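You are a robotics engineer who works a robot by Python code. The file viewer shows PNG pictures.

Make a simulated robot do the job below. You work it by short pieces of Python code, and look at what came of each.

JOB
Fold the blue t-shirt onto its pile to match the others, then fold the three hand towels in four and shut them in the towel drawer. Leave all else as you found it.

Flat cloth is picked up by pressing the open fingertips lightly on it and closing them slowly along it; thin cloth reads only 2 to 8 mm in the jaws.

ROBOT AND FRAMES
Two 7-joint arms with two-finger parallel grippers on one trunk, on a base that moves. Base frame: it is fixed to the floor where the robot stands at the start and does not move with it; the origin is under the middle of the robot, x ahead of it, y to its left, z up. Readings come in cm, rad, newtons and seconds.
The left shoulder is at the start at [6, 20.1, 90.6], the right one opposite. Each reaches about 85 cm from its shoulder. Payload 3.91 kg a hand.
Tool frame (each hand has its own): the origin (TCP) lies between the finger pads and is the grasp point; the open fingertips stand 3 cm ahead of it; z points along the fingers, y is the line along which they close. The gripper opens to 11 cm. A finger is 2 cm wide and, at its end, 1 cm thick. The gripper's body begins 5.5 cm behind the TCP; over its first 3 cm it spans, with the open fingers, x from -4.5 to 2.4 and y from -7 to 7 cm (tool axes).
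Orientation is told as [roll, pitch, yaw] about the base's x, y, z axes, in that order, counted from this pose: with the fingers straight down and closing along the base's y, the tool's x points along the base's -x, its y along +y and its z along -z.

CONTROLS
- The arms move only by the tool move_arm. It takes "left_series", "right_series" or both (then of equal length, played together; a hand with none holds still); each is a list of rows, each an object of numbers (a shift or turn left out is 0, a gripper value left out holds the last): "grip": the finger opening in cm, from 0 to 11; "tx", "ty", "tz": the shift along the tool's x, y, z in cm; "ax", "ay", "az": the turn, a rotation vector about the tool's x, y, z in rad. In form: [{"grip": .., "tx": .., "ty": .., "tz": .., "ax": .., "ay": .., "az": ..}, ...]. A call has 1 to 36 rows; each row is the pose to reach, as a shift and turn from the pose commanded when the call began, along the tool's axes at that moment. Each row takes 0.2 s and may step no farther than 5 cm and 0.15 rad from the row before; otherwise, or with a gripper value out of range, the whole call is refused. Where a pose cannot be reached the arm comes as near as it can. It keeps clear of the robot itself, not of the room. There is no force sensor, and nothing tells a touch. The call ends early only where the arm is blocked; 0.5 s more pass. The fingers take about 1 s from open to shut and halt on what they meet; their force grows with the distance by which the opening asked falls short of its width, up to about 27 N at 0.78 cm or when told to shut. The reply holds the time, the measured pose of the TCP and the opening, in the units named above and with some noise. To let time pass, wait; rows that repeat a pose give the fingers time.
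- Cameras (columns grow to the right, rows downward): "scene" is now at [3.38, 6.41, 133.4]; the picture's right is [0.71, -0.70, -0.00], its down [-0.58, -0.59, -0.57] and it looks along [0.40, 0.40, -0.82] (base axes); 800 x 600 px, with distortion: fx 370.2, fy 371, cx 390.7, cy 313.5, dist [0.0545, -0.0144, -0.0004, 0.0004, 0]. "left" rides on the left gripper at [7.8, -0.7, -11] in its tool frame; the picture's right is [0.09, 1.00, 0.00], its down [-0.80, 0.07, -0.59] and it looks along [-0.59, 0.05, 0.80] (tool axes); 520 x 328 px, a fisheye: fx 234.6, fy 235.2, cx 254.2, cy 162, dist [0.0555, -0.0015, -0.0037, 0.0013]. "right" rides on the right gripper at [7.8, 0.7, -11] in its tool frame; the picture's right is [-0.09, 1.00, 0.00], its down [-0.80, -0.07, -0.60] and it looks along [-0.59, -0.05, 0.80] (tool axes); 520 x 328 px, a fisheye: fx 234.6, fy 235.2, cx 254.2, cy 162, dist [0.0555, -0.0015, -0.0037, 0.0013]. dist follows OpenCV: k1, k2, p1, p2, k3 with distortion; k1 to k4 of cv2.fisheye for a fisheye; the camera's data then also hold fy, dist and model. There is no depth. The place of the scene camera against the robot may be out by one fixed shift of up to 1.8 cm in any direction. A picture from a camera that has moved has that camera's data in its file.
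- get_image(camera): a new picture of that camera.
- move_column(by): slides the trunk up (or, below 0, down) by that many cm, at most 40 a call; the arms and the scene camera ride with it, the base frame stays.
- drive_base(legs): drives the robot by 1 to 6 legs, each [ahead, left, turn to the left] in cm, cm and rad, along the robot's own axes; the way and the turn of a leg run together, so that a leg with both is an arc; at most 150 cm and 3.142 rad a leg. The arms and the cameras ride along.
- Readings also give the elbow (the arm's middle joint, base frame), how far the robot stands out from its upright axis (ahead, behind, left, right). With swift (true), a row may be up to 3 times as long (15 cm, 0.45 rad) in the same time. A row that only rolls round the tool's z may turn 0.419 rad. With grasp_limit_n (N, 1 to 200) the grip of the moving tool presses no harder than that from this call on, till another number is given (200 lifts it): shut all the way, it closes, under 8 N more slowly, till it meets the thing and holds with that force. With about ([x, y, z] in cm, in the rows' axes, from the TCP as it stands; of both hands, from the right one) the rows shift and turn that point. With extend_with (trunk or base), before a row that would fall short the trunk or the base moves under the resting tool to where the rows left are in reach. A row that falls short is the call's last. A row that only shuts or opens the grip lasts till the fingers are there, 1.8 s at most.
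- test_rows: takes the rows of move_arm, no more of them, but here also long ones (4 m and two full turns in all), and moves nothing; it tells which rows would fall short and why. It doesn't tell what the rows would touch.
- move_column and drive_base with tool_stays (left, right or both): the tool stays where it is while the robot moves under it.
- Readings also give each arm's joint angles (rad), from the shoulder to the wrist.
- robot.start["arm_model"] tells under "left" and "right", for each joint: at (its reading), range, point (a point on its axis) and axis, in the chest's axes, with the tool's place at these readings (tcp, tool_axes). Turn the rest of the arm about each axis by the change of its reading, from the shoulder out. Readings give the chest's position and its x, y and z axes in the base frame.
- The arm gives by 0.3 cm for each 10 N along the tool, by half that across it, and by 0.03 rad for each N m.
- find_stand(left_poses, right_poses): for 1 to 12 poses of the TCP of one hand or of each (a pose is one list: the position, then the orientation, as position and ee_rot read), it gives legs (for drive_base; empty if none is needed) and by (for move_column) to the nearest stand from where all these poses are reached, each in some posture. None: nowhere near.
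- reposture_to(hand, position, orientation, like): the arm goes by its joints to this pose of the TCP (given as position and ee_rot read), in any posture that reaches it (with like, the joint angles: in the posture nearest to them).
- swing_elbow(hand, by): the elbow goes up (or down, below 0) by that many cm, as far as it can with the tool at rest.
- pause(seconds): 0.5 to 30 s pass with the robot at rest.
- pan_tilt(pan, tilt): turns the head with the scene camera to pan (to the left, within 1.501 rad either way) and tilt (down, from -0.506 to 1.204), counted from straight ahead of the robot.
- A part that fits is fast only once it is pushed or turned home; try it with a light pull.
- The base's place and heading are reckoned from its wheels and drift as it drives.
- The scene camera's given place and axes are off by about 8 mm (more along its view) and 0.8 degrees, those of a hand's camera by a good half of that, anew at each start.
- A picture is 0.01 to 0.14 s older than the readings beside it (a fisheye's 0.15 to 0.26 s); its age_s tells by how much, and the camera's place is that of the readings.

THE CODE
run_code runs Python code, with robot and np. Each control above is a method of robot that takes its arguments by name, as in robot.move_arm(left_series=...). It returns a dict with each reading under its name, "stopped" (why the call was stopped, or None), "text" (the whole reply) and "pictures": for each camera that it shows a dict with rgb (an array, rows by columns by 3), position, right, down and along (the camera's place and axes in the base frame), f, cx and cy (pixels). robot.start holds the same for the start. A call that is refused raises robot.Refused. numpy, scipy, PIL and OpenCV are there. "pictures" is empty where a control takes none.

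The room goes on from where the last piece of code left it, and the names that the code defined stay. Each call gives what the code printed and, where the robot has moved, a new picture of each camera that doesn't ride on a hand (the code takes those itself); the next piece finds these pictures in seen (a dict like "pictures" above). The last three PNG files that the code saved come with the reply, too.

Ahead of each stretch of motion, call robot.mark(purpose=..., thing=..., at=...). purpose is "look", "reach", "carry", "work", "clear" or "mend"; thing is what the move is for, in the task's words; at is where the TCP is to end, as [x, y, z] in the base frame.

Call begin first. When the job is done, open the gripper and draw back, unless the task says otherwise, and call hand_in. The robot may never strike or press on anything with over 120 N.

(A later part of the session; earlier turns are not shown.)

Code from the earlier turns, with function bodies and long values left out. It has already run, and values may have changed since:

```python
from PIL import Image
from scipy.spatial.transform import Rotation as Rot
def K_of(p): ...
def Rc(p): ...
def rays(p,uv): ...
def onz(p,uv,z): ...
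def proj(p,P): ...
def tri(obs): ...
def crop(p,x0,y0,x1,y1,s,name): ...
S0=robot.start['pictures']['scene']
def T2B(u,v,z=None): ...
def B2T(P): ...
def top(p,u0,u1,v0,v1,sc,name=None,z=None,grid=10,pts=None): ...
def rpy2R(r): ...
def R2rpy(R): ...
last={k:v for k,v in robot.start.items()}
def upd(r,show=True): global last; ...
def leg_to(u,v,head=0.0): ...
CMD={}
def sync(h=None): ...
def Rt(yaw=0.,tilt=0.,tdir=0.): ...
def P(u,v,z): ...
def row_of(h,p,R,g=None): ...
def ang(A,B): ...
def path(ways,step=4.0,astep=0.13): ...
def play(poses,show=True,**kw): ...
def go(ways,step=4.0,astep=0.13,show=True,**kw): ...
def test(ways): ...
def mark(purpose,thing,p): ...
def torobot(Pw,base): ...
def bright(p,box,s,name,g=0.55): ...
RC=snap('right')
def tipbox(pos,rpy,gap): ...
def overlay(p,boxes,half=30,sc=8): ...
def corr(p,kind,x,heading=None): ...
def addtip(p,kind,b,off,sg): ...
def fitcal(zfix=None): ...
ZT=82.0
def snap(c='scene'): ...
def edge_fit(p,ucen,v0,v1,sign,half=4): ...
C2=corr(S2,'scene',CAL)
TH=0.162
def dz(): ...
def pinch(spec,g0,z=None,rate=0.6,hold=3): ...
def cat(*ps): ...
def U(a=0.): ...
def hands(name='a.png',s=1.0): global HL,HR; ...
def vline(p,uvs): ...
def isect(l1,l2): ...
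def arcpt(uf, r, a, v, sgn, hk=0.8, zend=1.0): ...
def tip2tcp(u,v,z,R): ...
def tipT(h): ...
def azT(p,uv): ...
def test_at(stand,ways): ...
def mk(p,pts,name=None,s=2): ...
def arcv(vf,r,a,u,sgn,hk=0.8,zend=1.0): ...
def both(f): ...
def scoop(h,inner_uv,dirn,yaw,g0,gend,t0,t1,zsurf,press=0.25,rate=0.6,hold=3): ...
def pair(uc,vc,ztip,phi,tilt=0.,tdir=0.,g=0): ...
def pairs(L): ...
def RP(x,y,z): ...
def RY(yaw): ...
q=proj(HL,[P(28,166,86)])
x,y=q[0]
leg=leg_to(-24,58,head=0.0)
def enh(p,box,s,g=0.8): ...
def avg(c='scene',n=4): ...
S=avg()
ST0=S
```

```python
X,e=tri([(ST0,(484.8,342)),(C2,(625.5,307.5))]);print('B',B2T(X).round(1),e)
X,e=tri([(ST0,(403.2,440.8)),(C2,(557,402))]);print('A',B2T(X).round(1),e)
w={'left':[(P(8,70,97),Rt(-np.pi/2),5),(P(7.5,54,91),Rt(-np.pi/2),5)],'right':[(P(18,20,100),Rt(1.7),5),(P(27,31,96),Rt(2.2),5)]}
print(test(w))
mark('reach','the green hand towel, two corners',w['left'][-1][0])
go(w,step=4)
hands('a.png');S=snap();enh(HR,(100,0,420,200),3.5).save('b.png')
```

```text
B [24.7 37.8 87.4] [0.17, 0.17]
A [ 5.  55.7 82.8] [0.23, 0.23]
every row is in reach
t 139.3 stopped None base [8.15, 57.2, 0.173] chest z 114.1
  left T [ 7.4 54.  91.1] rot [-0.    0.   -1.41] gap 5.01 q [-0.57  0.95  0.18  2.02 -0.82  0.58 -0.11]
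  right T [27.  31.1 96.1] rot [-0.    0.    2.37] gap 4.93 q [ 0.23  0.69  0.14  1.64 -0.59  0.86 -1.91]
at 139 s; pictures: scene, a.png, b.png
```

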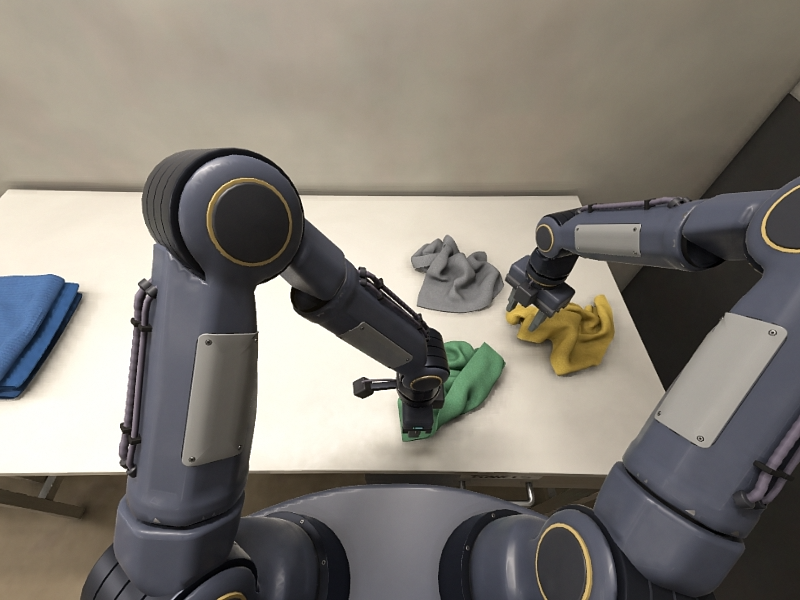

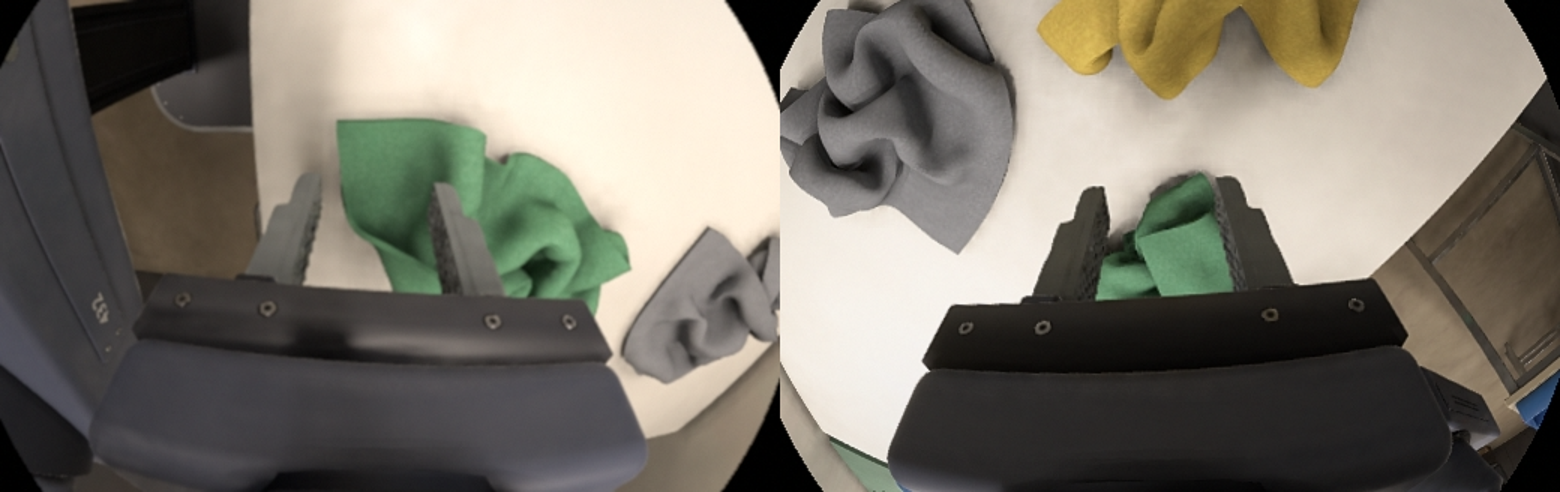

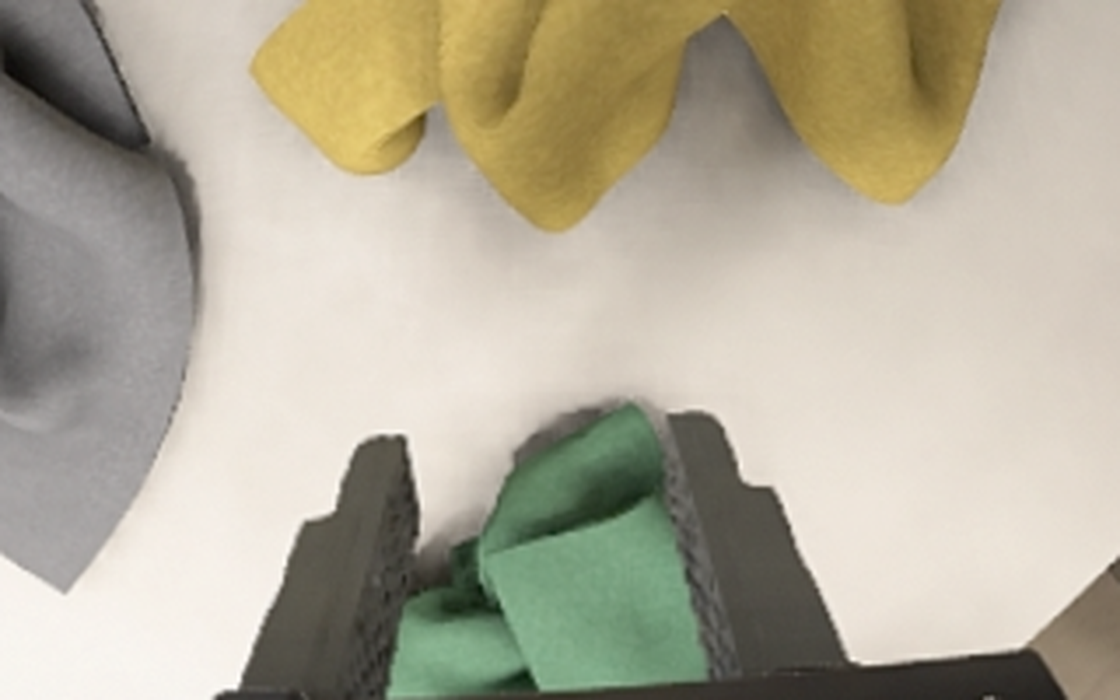

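```python
def T3(*obs):
    X,e=tri(obs);print(B2T(X).round(1),e);return B2T(X)
T3((ST0,(484.6,342)),(HR,(240,158)))
T3((ST0,(503,359)),(HR,(287,142)))
T3((ST0,(505.8,363)),(HR,(281,115)))
T3((ST0,(478,350)),(HR,(247,182)))
T3((ST0,(403.2,440.8)),(HL,(224.5,80.3)))
print(B2T(onz(HL,[(224.5,80.3),(227,125),(232,150),(280,79)],82.5)).round(1))
for a in [(470,359),(461,371),(452,385),(444,400)]:
    for z in(86,87,88): print(a,z,B2T(onz(ST0,[a],z)).round(1)[0],proj(HR,onz(ST0,[a],z)).round(0)[0],proj(C2,onz(ST0,[a],z)).round(0)[0])
enh(C2,(535,295,660,410),8).save('a.png')
```

```text
[24.9 37.6 86.6] [0.08, 0.08]
[21.3 33.8 85.5] [0.16, 0.16]
[22.3 32.4 82.1] [0.13, 0.13]
[22.7 39.5 87.2] [0.09, 0.09]
[ 4.9 55.6 82.2] [0.06, 0.06]
[[ 5.  55.7 82.5]
 [ 5.4 51.3 82.5]
 [ 6.  48.5 82.5]
 [ 9.7 56.2 82.5]]
(470, 359) 86 [21.1 41.1 86. ] [252. 189.] [613. 326.]
(470, 359) 87 [20.5 41.4 87. ] [255. 197.] [615. 325.]
(470, 359) 88 [20.  41.6 88. ] [258. 206.] [617. 325.]
(461, 371) 86 [18.2 43.4 86. ] [262. 208.] [606. 337.]
(461, 371) 87 [17.7 43.6 87. ] [265. 215.] [608. 337.]
(461, 371) 88 [17.2 43.8 88. ] [267. 224.] [611. 336.]
(452, 385) 86 [15.  45.6 86. ] [273. 224.] [601. 350.]
(452, 385) 87 [14.6 45.7 87. ] [275. 231.] [603. 350.]
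(452, 385) 88 [14.1 45.9 88. ] [277. 239.] [605. 349.]
(444, 400) 86 [11.8 47.5 86. ] [283. 237.] [596. 365.]
(444, 400) 87 [11.4 47.6 87. ] [285. 244.] [599. 364.]
(444, 400) 88 [11.  47.8 88. ] [287. 251.] [601. 364.]
at 139 s; pictures: a.png
```

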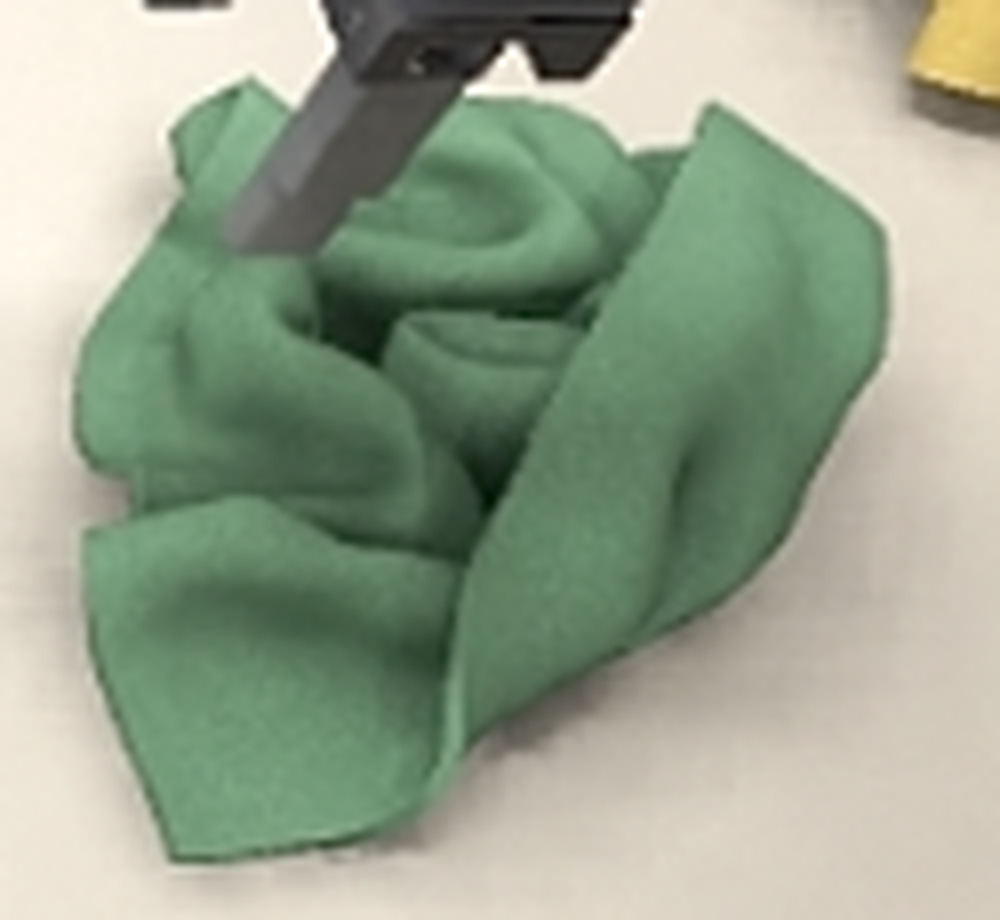

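```python
RB=Rt(np.pi/2,0.84,np.pi)
pB=tip2tcp(21.9,37.5,86.2,RB)
sl,pl=scoop('left',(9.0,53.7),0,-np.pi/2,4.8,0.5,0.03,0.05,82.15)
w={'left':[(sl[0]+[0,0,3.5],sl[1],4.8),(sl[0]+[0,0,1.5],sl[1],4.8)],'right':[(pB-8*RB[:,2]+[0,0,1.5],Rt(1.75,0.6,np.pi),4.5),(pB-4*RB[:,2],RB,4.5)]}
print(test(w));go(w,step=[3,1.5])
hands('a.png');S=snap();enh(S,(400,290,540,420),7).save('b.png')
print(T3((S,(484.6,342)),(ST0,(484.6,342)),(HR,proj(HR,[P(24.9,37.6,86.6)])[0])),proj(HR,[P(24.9,37.6,86.6)]))
mk(HR,[P(24.9,37.6,86.6),P(21.3,33.8,85.5)],'c.png')
```

```text
every row is in reach
t 142.5 stopped None base [8.15, 57.2, 0.173] chest z 114.1
  left T [ 6.6 53.7 86.4] rot [ 0.02 -0.   -1.41] gap 4.83 q [-0.69  1.07  0.04  2.04 -0.93  0.4   0.05]
  right T [27.1 37.5 91. ] rot [ 0.84 -0.01  1.73] gap 4.45 q [ 0.07  1.33  0.02  0.8  -0.3   1.86 -1.42]
[24.9 37.6 86.6] [0.03, 0.03, 0.01]
[24.94526564 37.58097776 86.65      ] [[230.74134177 124.43308286]]
at 143 s; pictures: scene, a.png, b.png, c.png
```

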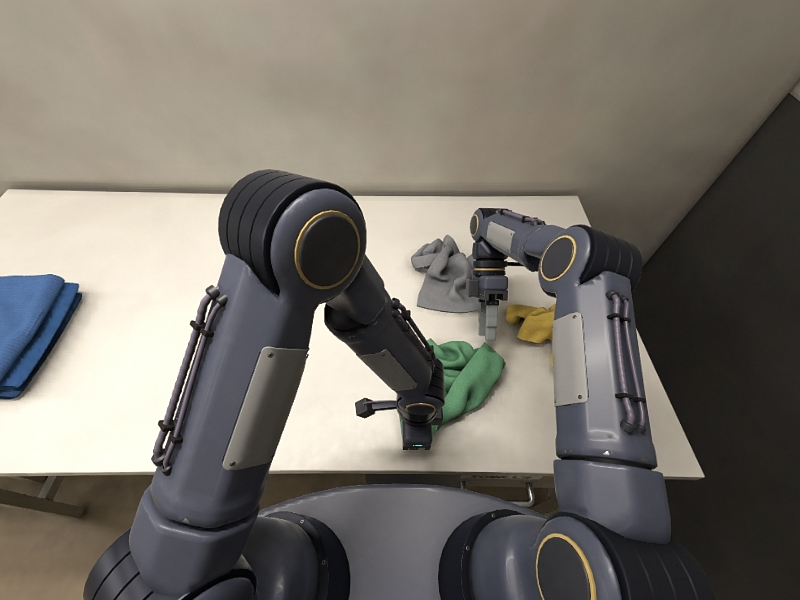

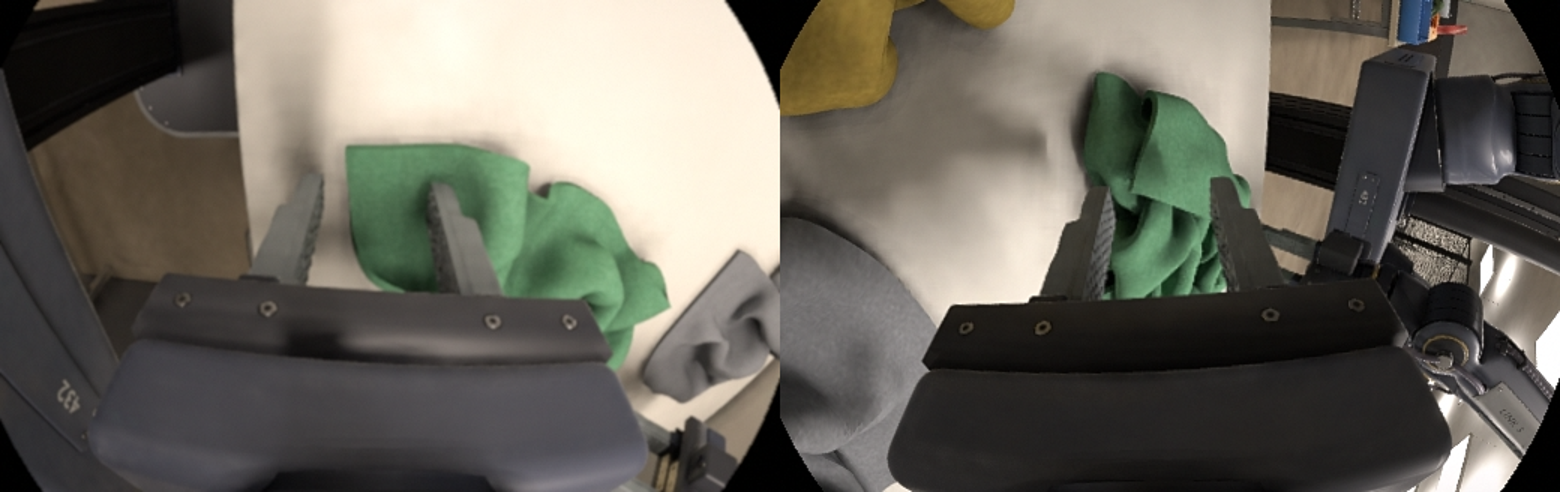

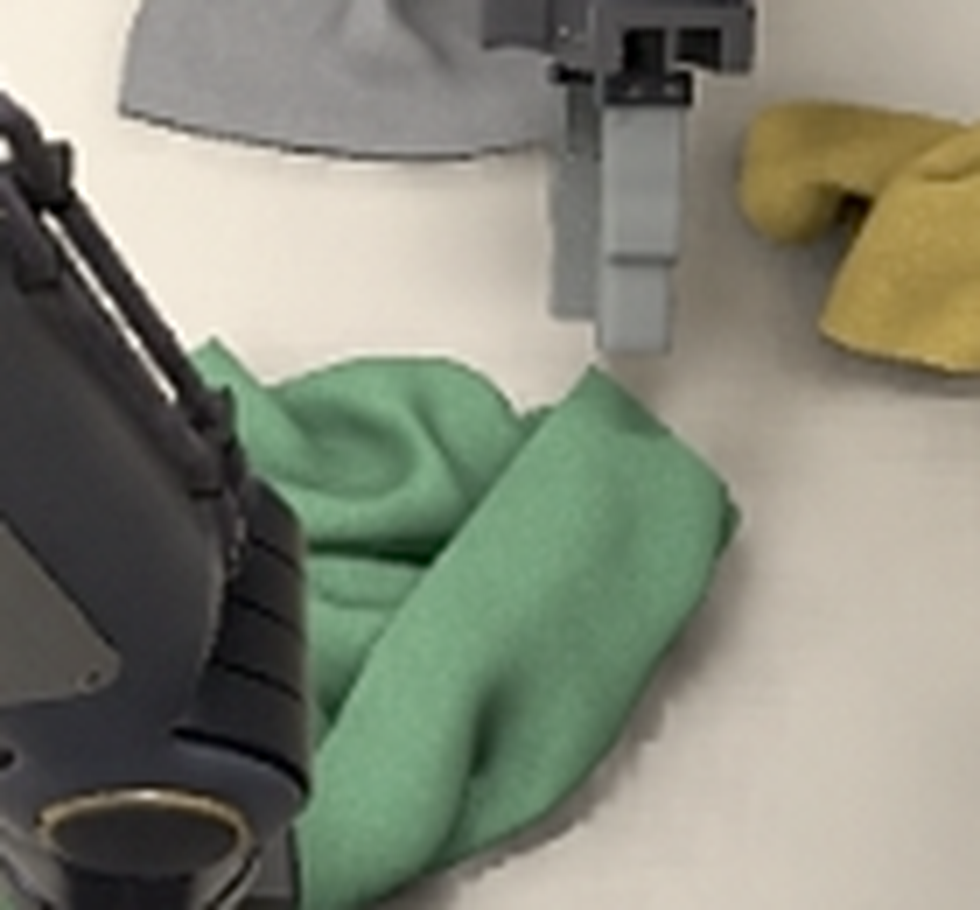

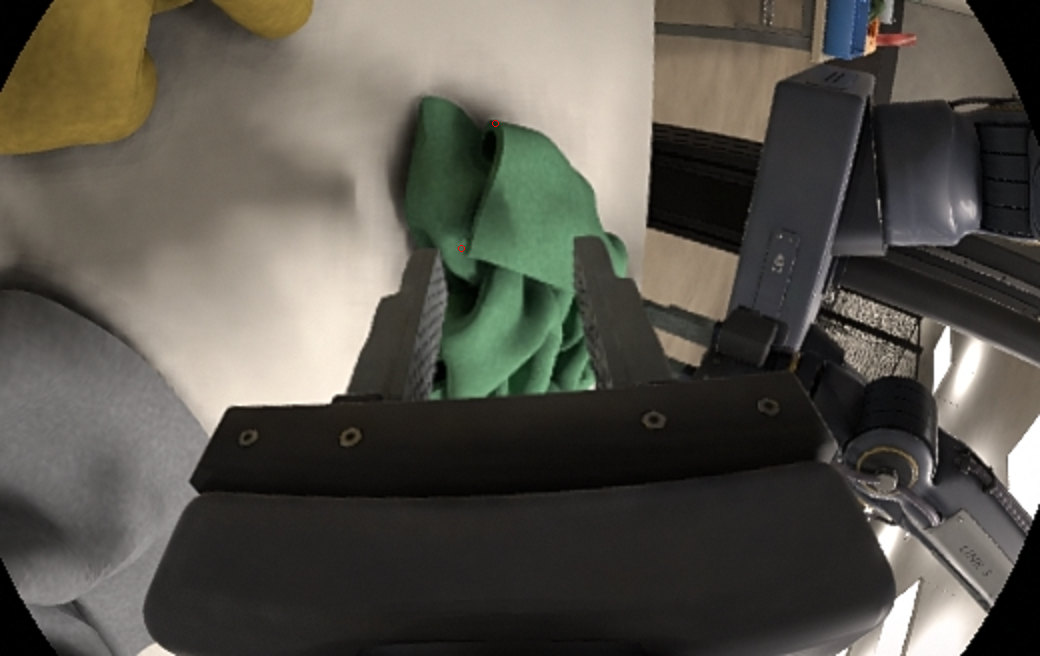

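```python
pB=tip2tcp(21.9,37.3,86.45,RB)
go({'left':[(sl[0],sl[1],4.8)],'right':[(pB,RB,4.5)]},step=1.0,show=False);print(dz())
hands('a.png')
n=len(pl);pr=[(pB,RB,max(0,4.5*(1-(k+1)/(n-3)))) for k in range(n)]
mark('work','spread the green hand towel',P(30,70,125))
play({'left':pl,'right':pr})
go({'left':[(P(10,54,91),Rt(-np.pi/2),0)],'right':[(P(24,36,94),Rt(np.pi/2,0.6,np.pi),0)]},step=1.5)
hands('b.png')
```

```text
{'left': np.float64(0.26), 'right': np.float64(0.14)}
t 146.3 stopped None base [8.15, 57.21, 0.173] chest z 114.05
  left T [ 8.5 53.5 85.2] rot [ 0.05 -0.   -1.41] gap 0.83 q [-0.66  1.11  0.02  1.98 -0.99  0.39  0.06]
  right T [24.2 37.3 88.6] rot [ 0.84 -0.    1.73] gap 0.74 q [ 0.09  1.3   0.01  0.97 -0.3   1.72 -1.4 ]
t 148.5 stopped None base [8.15, 57.2, 0.173] chest z 114.18
  left T [ 9.9 53.9 91. ] rot [ 0.    0.   -1.41] gap 0.67 q [-0.51  0.96  0.2   1.96 -0.83  0.62 -0.16]
  right T [24.1 36.1 94. ] rot [ 0.6  -0.01  1.73] gap 0.66 q [ 0.07  1.01  0.03  1.26 -0.33  1.49 -1.37]
at 148 s; pictures: scene, a.png, b.png
```

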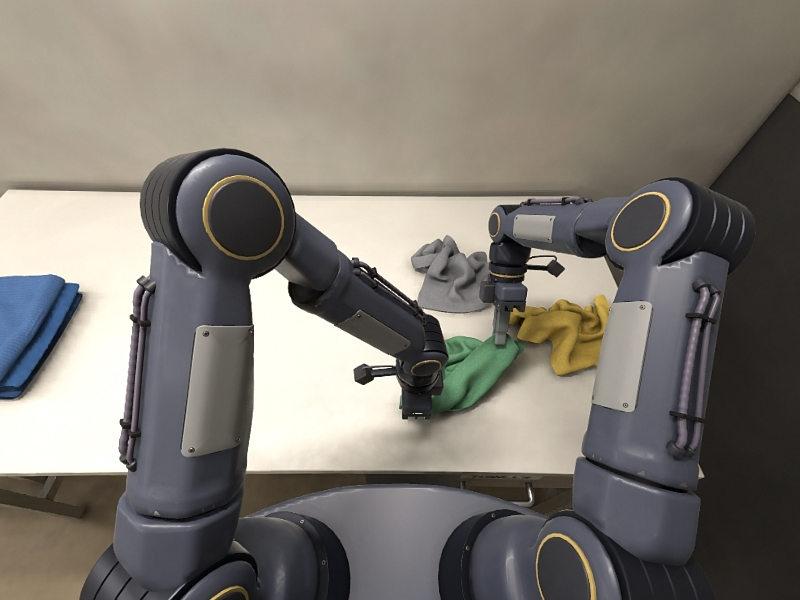

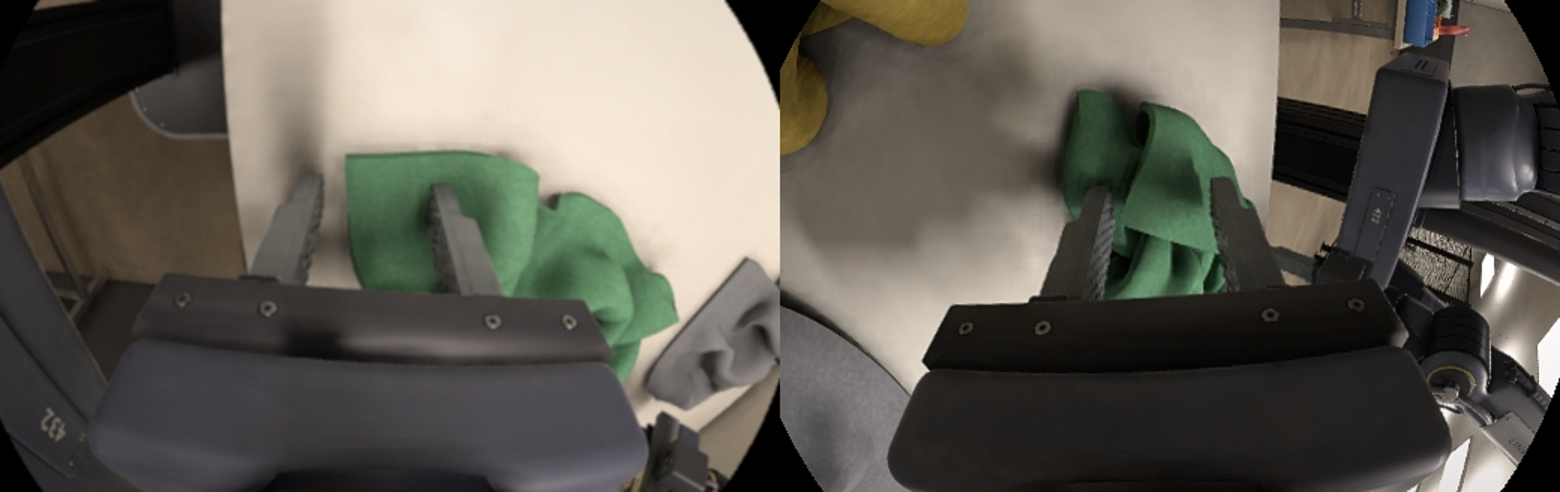

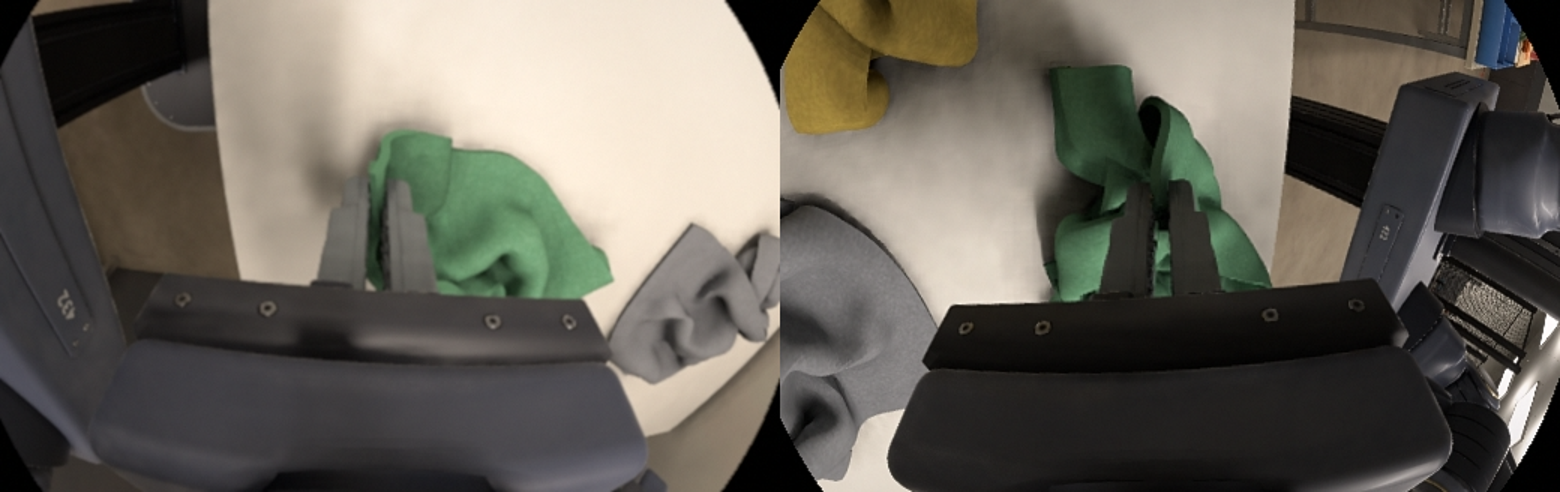

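```python
HR=avg('right');S=avg()
enh(HR,(160,20,340,210),5.5,0.65).save('a.png');enh(S,(420,310,550,430),8).save('b.png')
```

```text
at 148 s; pictures: a.png, b.png
```

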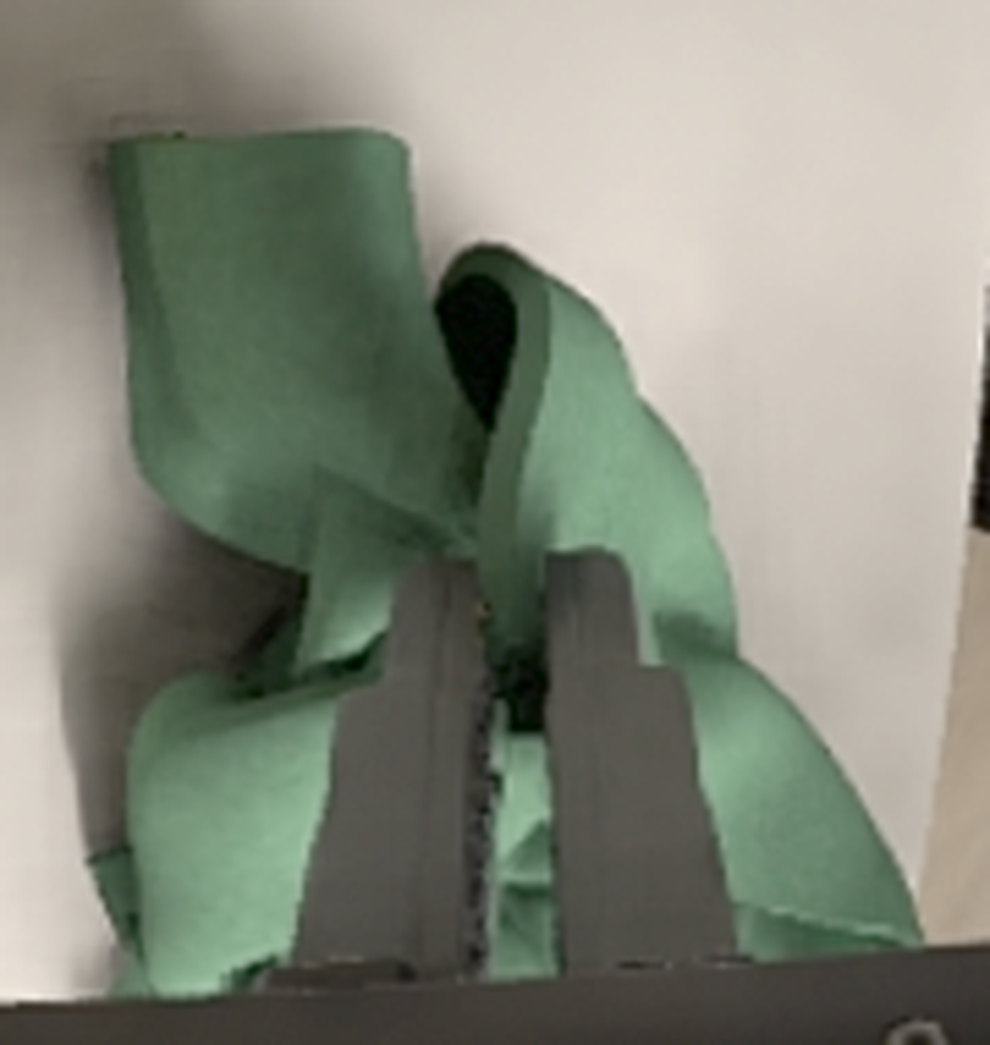

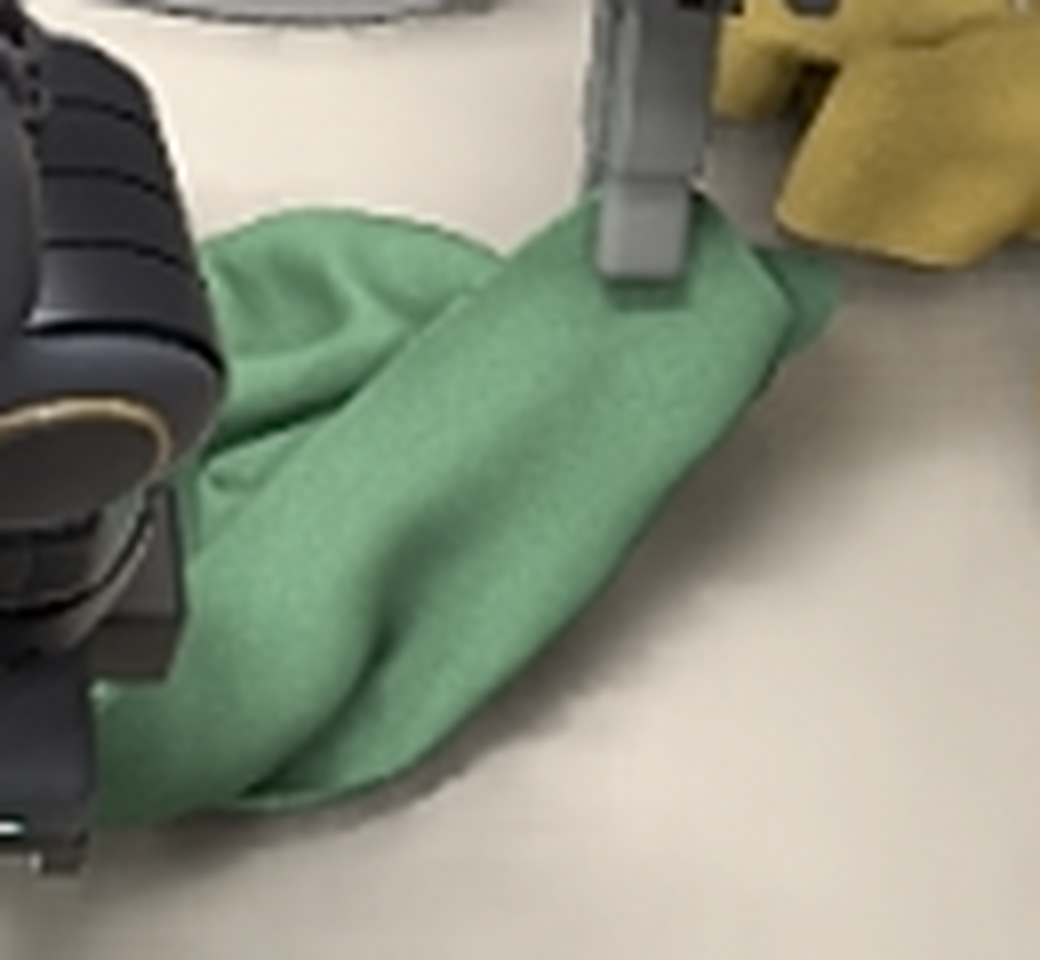

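```python
def tw(uc,vc,z,hw,tilt=0.,tdir=0.,lean=0.,yawl=0.,yawr=0.,g=0,du=0.):
    """both hands side by side along v; tips at (uc, vc+-hw, z); lean tips inward by 'lean'"""
    def one(s,yw):
        R=Rt(-s*np.pi/2+yw)
        R=Rot.from_rotvec(-s*lean*U()).as_matrix()@R
        a=TH+tdir;R=Rot.from_rotvec(np.array([np.sin(a),-np.cos(a),0.])*tilt).as_matrix()@R
        return (tip2tcp(uc+s*du,vc+s*hw,z,R),R,g)
    return one(1,yawl),one(-1,yawr)
def tws(L):
    q=[tw(*a[0],**a[1]) if isinstance(a[0],tuple) else tw(*a) for a in L];return {'left':[a for a,b in q],'right':[b for a,b in q]}
w=tws([((17,49,104,10.3),dict(du=-4)),((18,55,118,11.3),dict(du=-1,lean=0.1)),((18,64,134,12),dict(lean=0.2,tilt=0.15))])
print(np.round(w['left'][-1][1][:,2]@np.array([U(),U(np.pi/2),[0,0,1]]).T,2))
print(test(w));go(w,step=3.5)
hands('a.png');S=snap()
```

```text
[ 0.15 -0.2  -0.97]
every row is in reach
t 152.9 stopped None base [8.15, 57.2, 0.173] chest z 114.16
  left T [ 17.4  76.7 136.9] rot [ 0.15 -0.2  -1.43] gap 0.68 q [-0.01  0.13  0.42  1.21 -0.25  1.74 -1.24]
  right T [ 17.7  51.5 136.9] rot [-0.15 -0.2   1.76] gap 0.61 q [-0.42  0.26  0.3   1.18 -0.29  1.69 -0.93]
at 154 s; pictures: scene, a.png
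```

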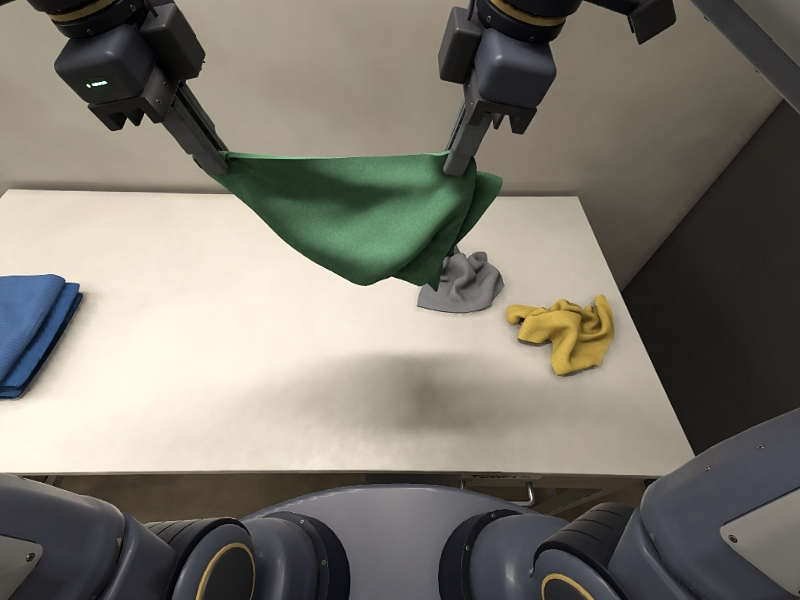

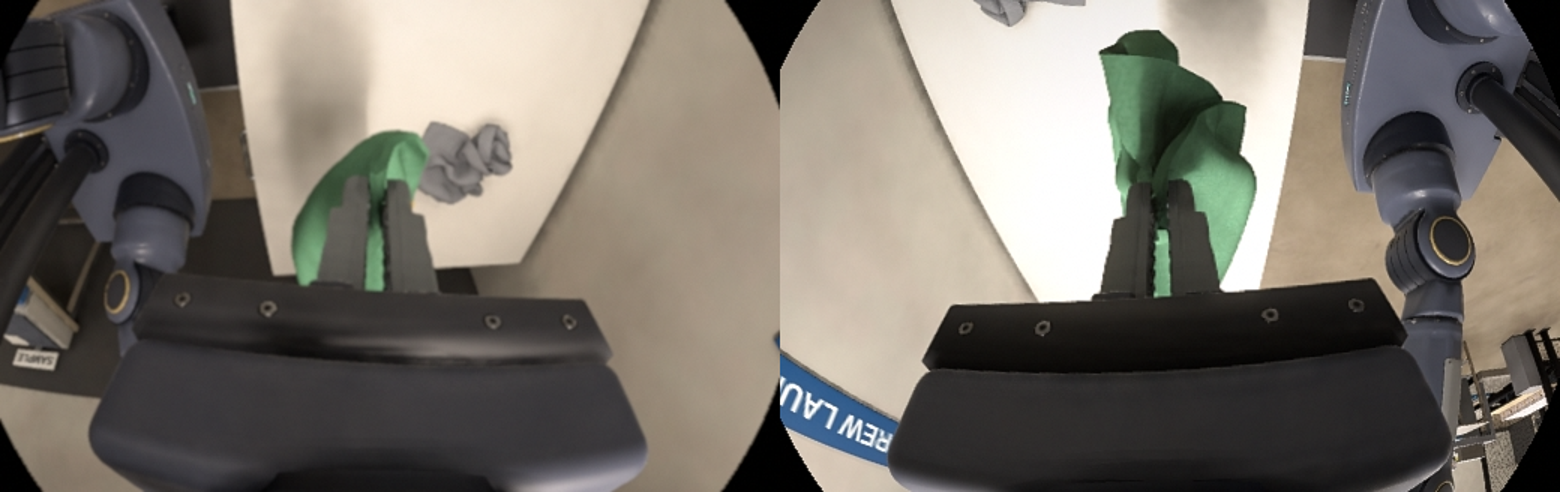

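```python
HR=avg('right');S=avg()
enh(HR,(180,5,340,205),5.5,0.6).save('a.png');enh(S,(330,120,520,300),6,0.65).save('b.png')
```

```text
at 154 s; pictures: a.png, b.png
```

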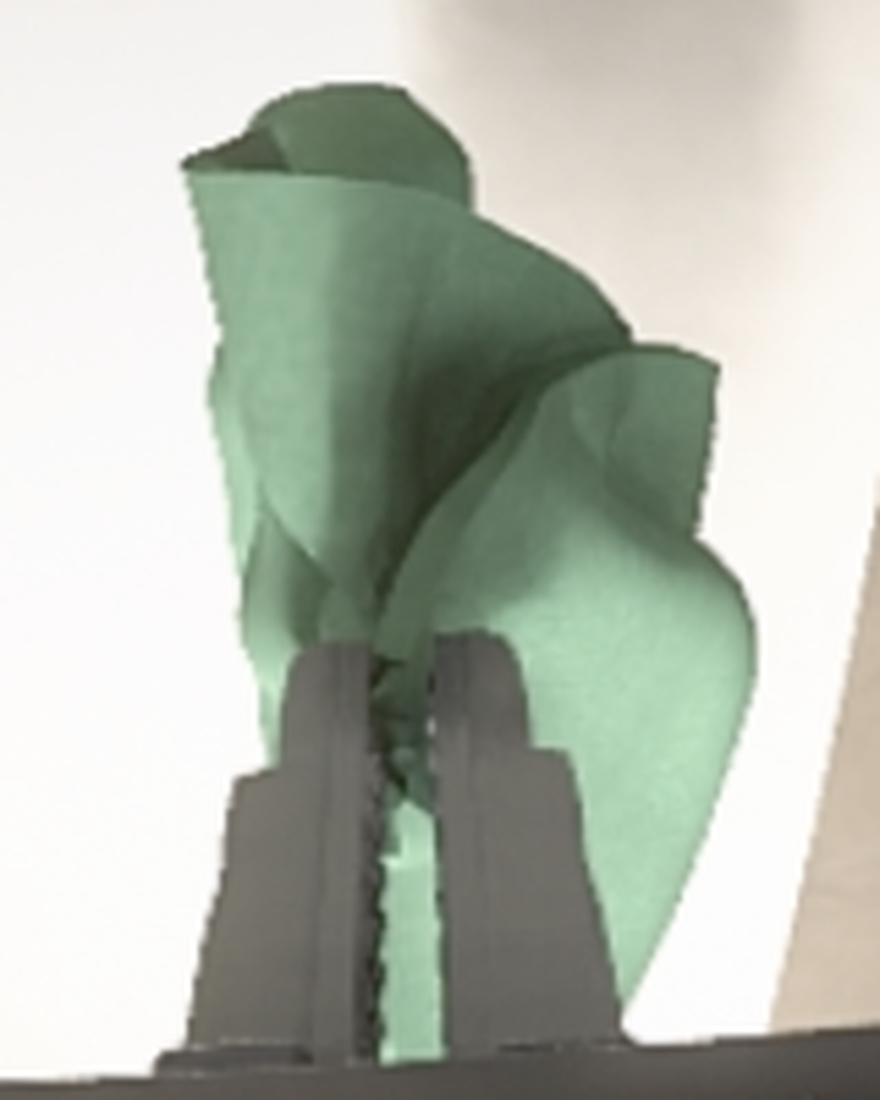

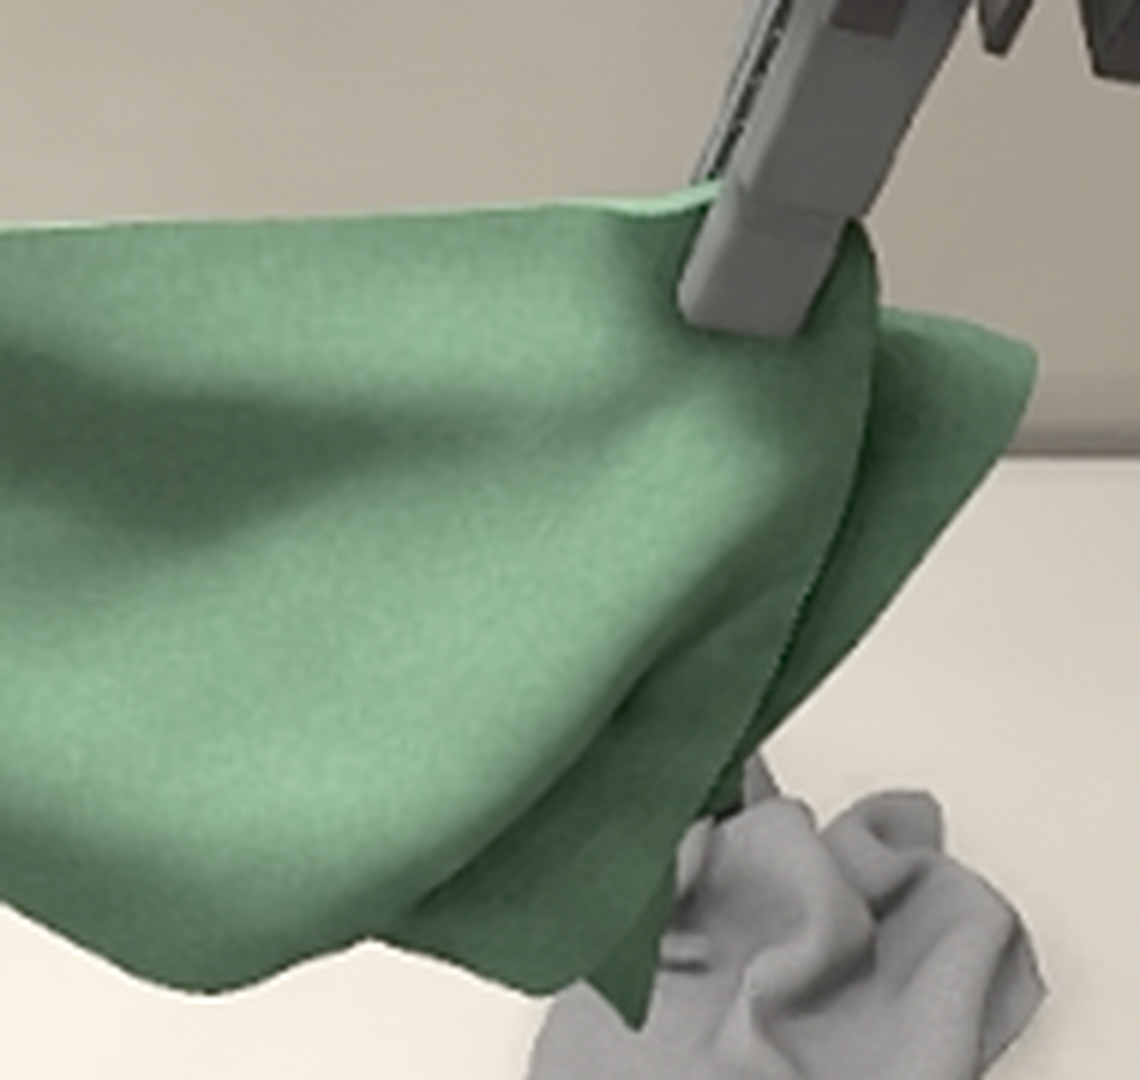

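```python
def Rside(s,lean,yw=0.,tilt=0.):
    R=Rot.from_rotvec(-s*lean*U()).as_matrix()@Rt(-s*np.pi/2)
    R=Rot.from_euler('z',yw).as_matrix()@R
    return Rot.from_rotvec(np.array([np.sin(TH),-np.cos(TH),0.])*tilt).as_matrix()@R
wl=[];wr=[]
for f in (0.25,0.5,0.75,1.0):
    a=f*1.38;A=np.array([18+2*f,76-2*f,134+7*f]);Rl=Rside(1,0.2*(1-f),tilt=0.15+0.15*f);Rr=Rside(-1,0.2+f*1.25,tilt=0.15*(1-f))
    wl.append((tip2tcp(*A,Rl),Rl,0));wr.append((tip2tcp(A[0],A[1]-24*np.cos(a),A[2]-24*np.sin(a),Rr),Rr,0))
w={'left':wl,'right':wr};print(test(w))
mark('mend','the green hand towel, free its second corner',wr[-1][0])
go(w,step=3.5)
hands('a.png');S=snap()
```

```text
every row is in reach
t 156.6 stopped None base [8.15, 57.2, 0.172] chest z 114.07
  left T [ 19.1  74.  143.8] rot [ 0.3   0.   -1.41] gap 0.68 q [-0.28  0.26  0.49  0.93 -0.62  1.92 -1.11]
  right T [ 19.9  66.5 118.1] rot [ 0.01 -1.45  1.72] gap 0.6 q [ 0.14  0.66  0.52  1.88  1.25  0.79 -2.32]
at 158 s; pictures: scene, a.png
```

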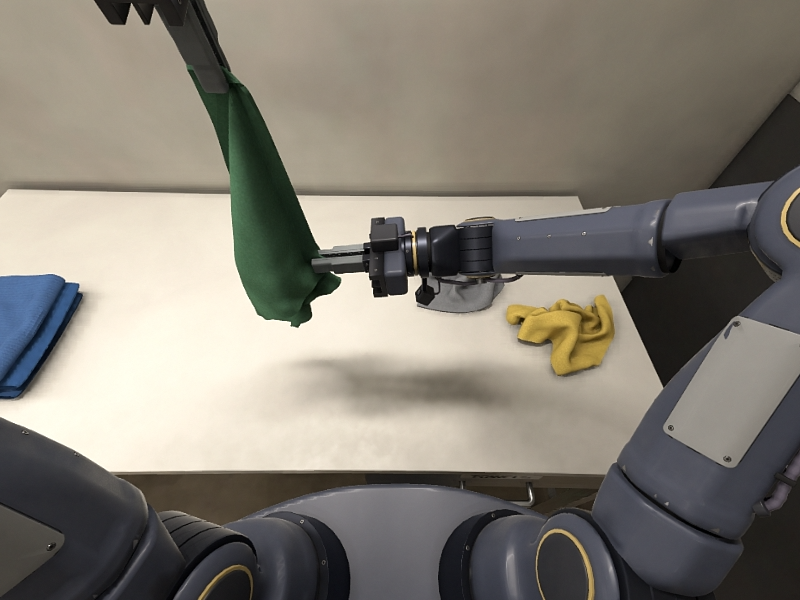

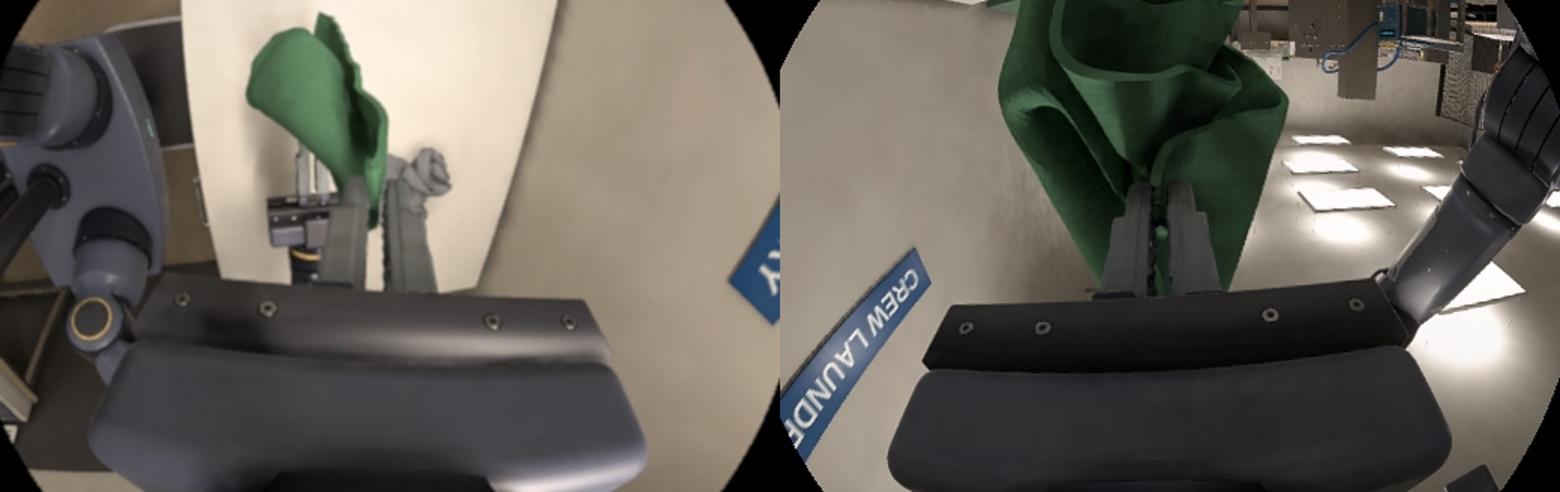

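```python
p,R=CMD['right'];play({'right':[(p,R,g) for g in (1.2,2,3,3,3,3,3)]})
hands('a.png');S=snap();enh(S,(180,60,420,400),3,0.6).save('b.png')
```

```text
t 162.9 stopped None base [8.15, 57.2, 0.173] chest z 114.06
  left T [ 19.1  73.9 143.9] rot [ 0.3   0.   -1.41] gap 0.67 q [-0.28  0.26  0.49  0.93 -0.62  1.92 -1.11]
  right T [ 20.   66.5 118. ] rot [ 0.04 -1.45  1.7 ] gap 2.99 q [ 0.13  0.66  0.52  1.88  1.25  0.79 -2.32]
at 164 s; pictures: scene, a.png, b.png
```

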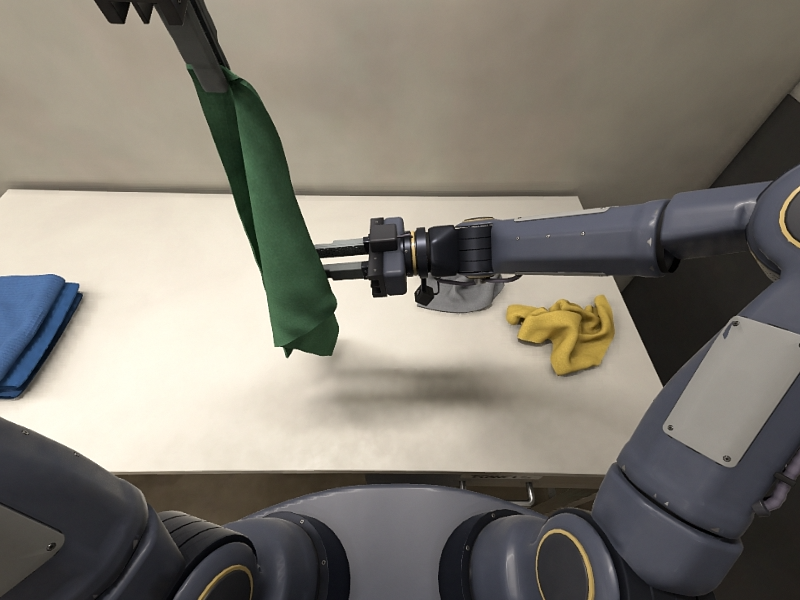

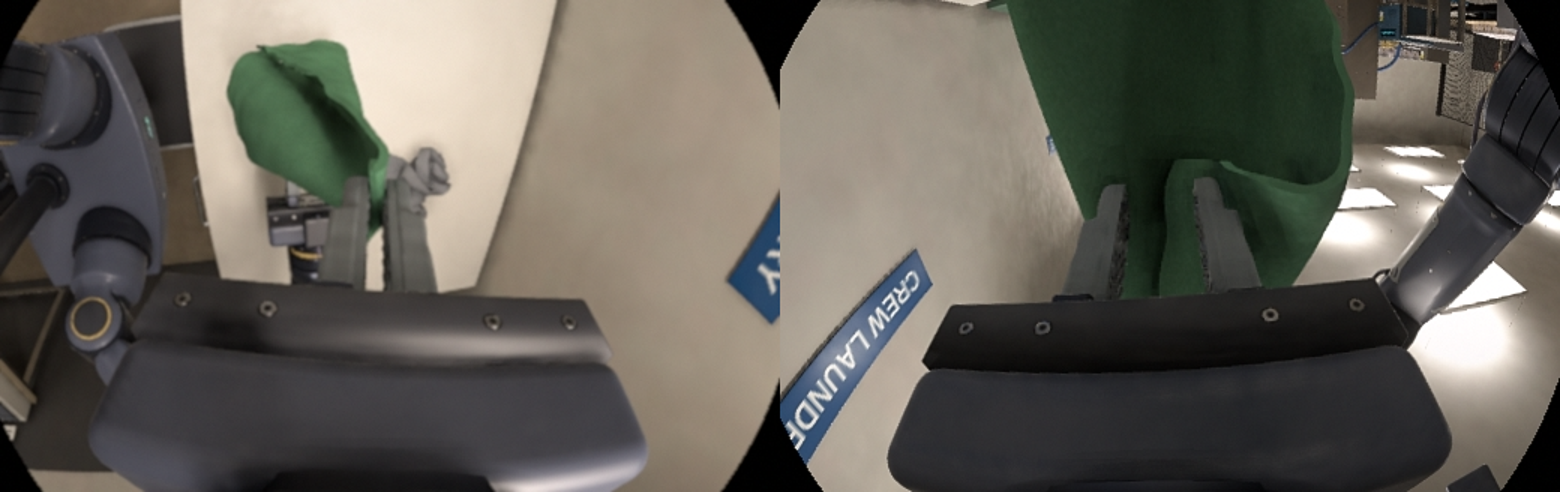

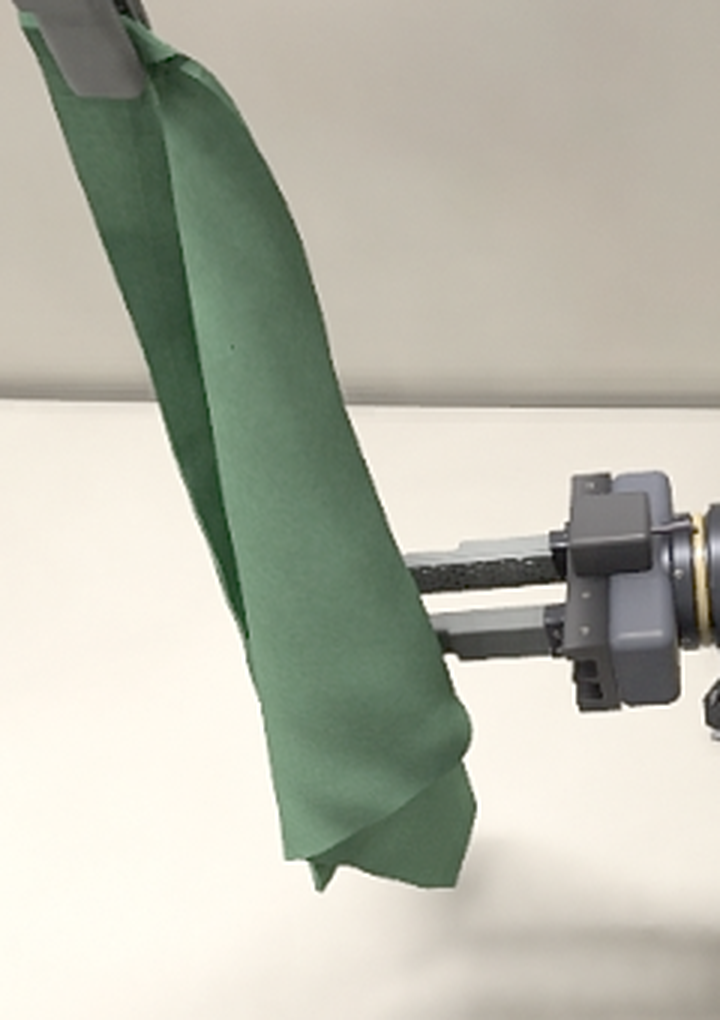

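```python
HR=avg('right',6);HRa=HR
a=HR['rgb'].astype(float);a=np.clip((a/110.)**0.7*255,0,255).astype(np.uint8)
Image.fromarray(a).crop((160,0,400,210)).resize((1200,1050),Image.LANCZOS).save('a.png')
```

```text
at 167 s; pictures: a.png
```

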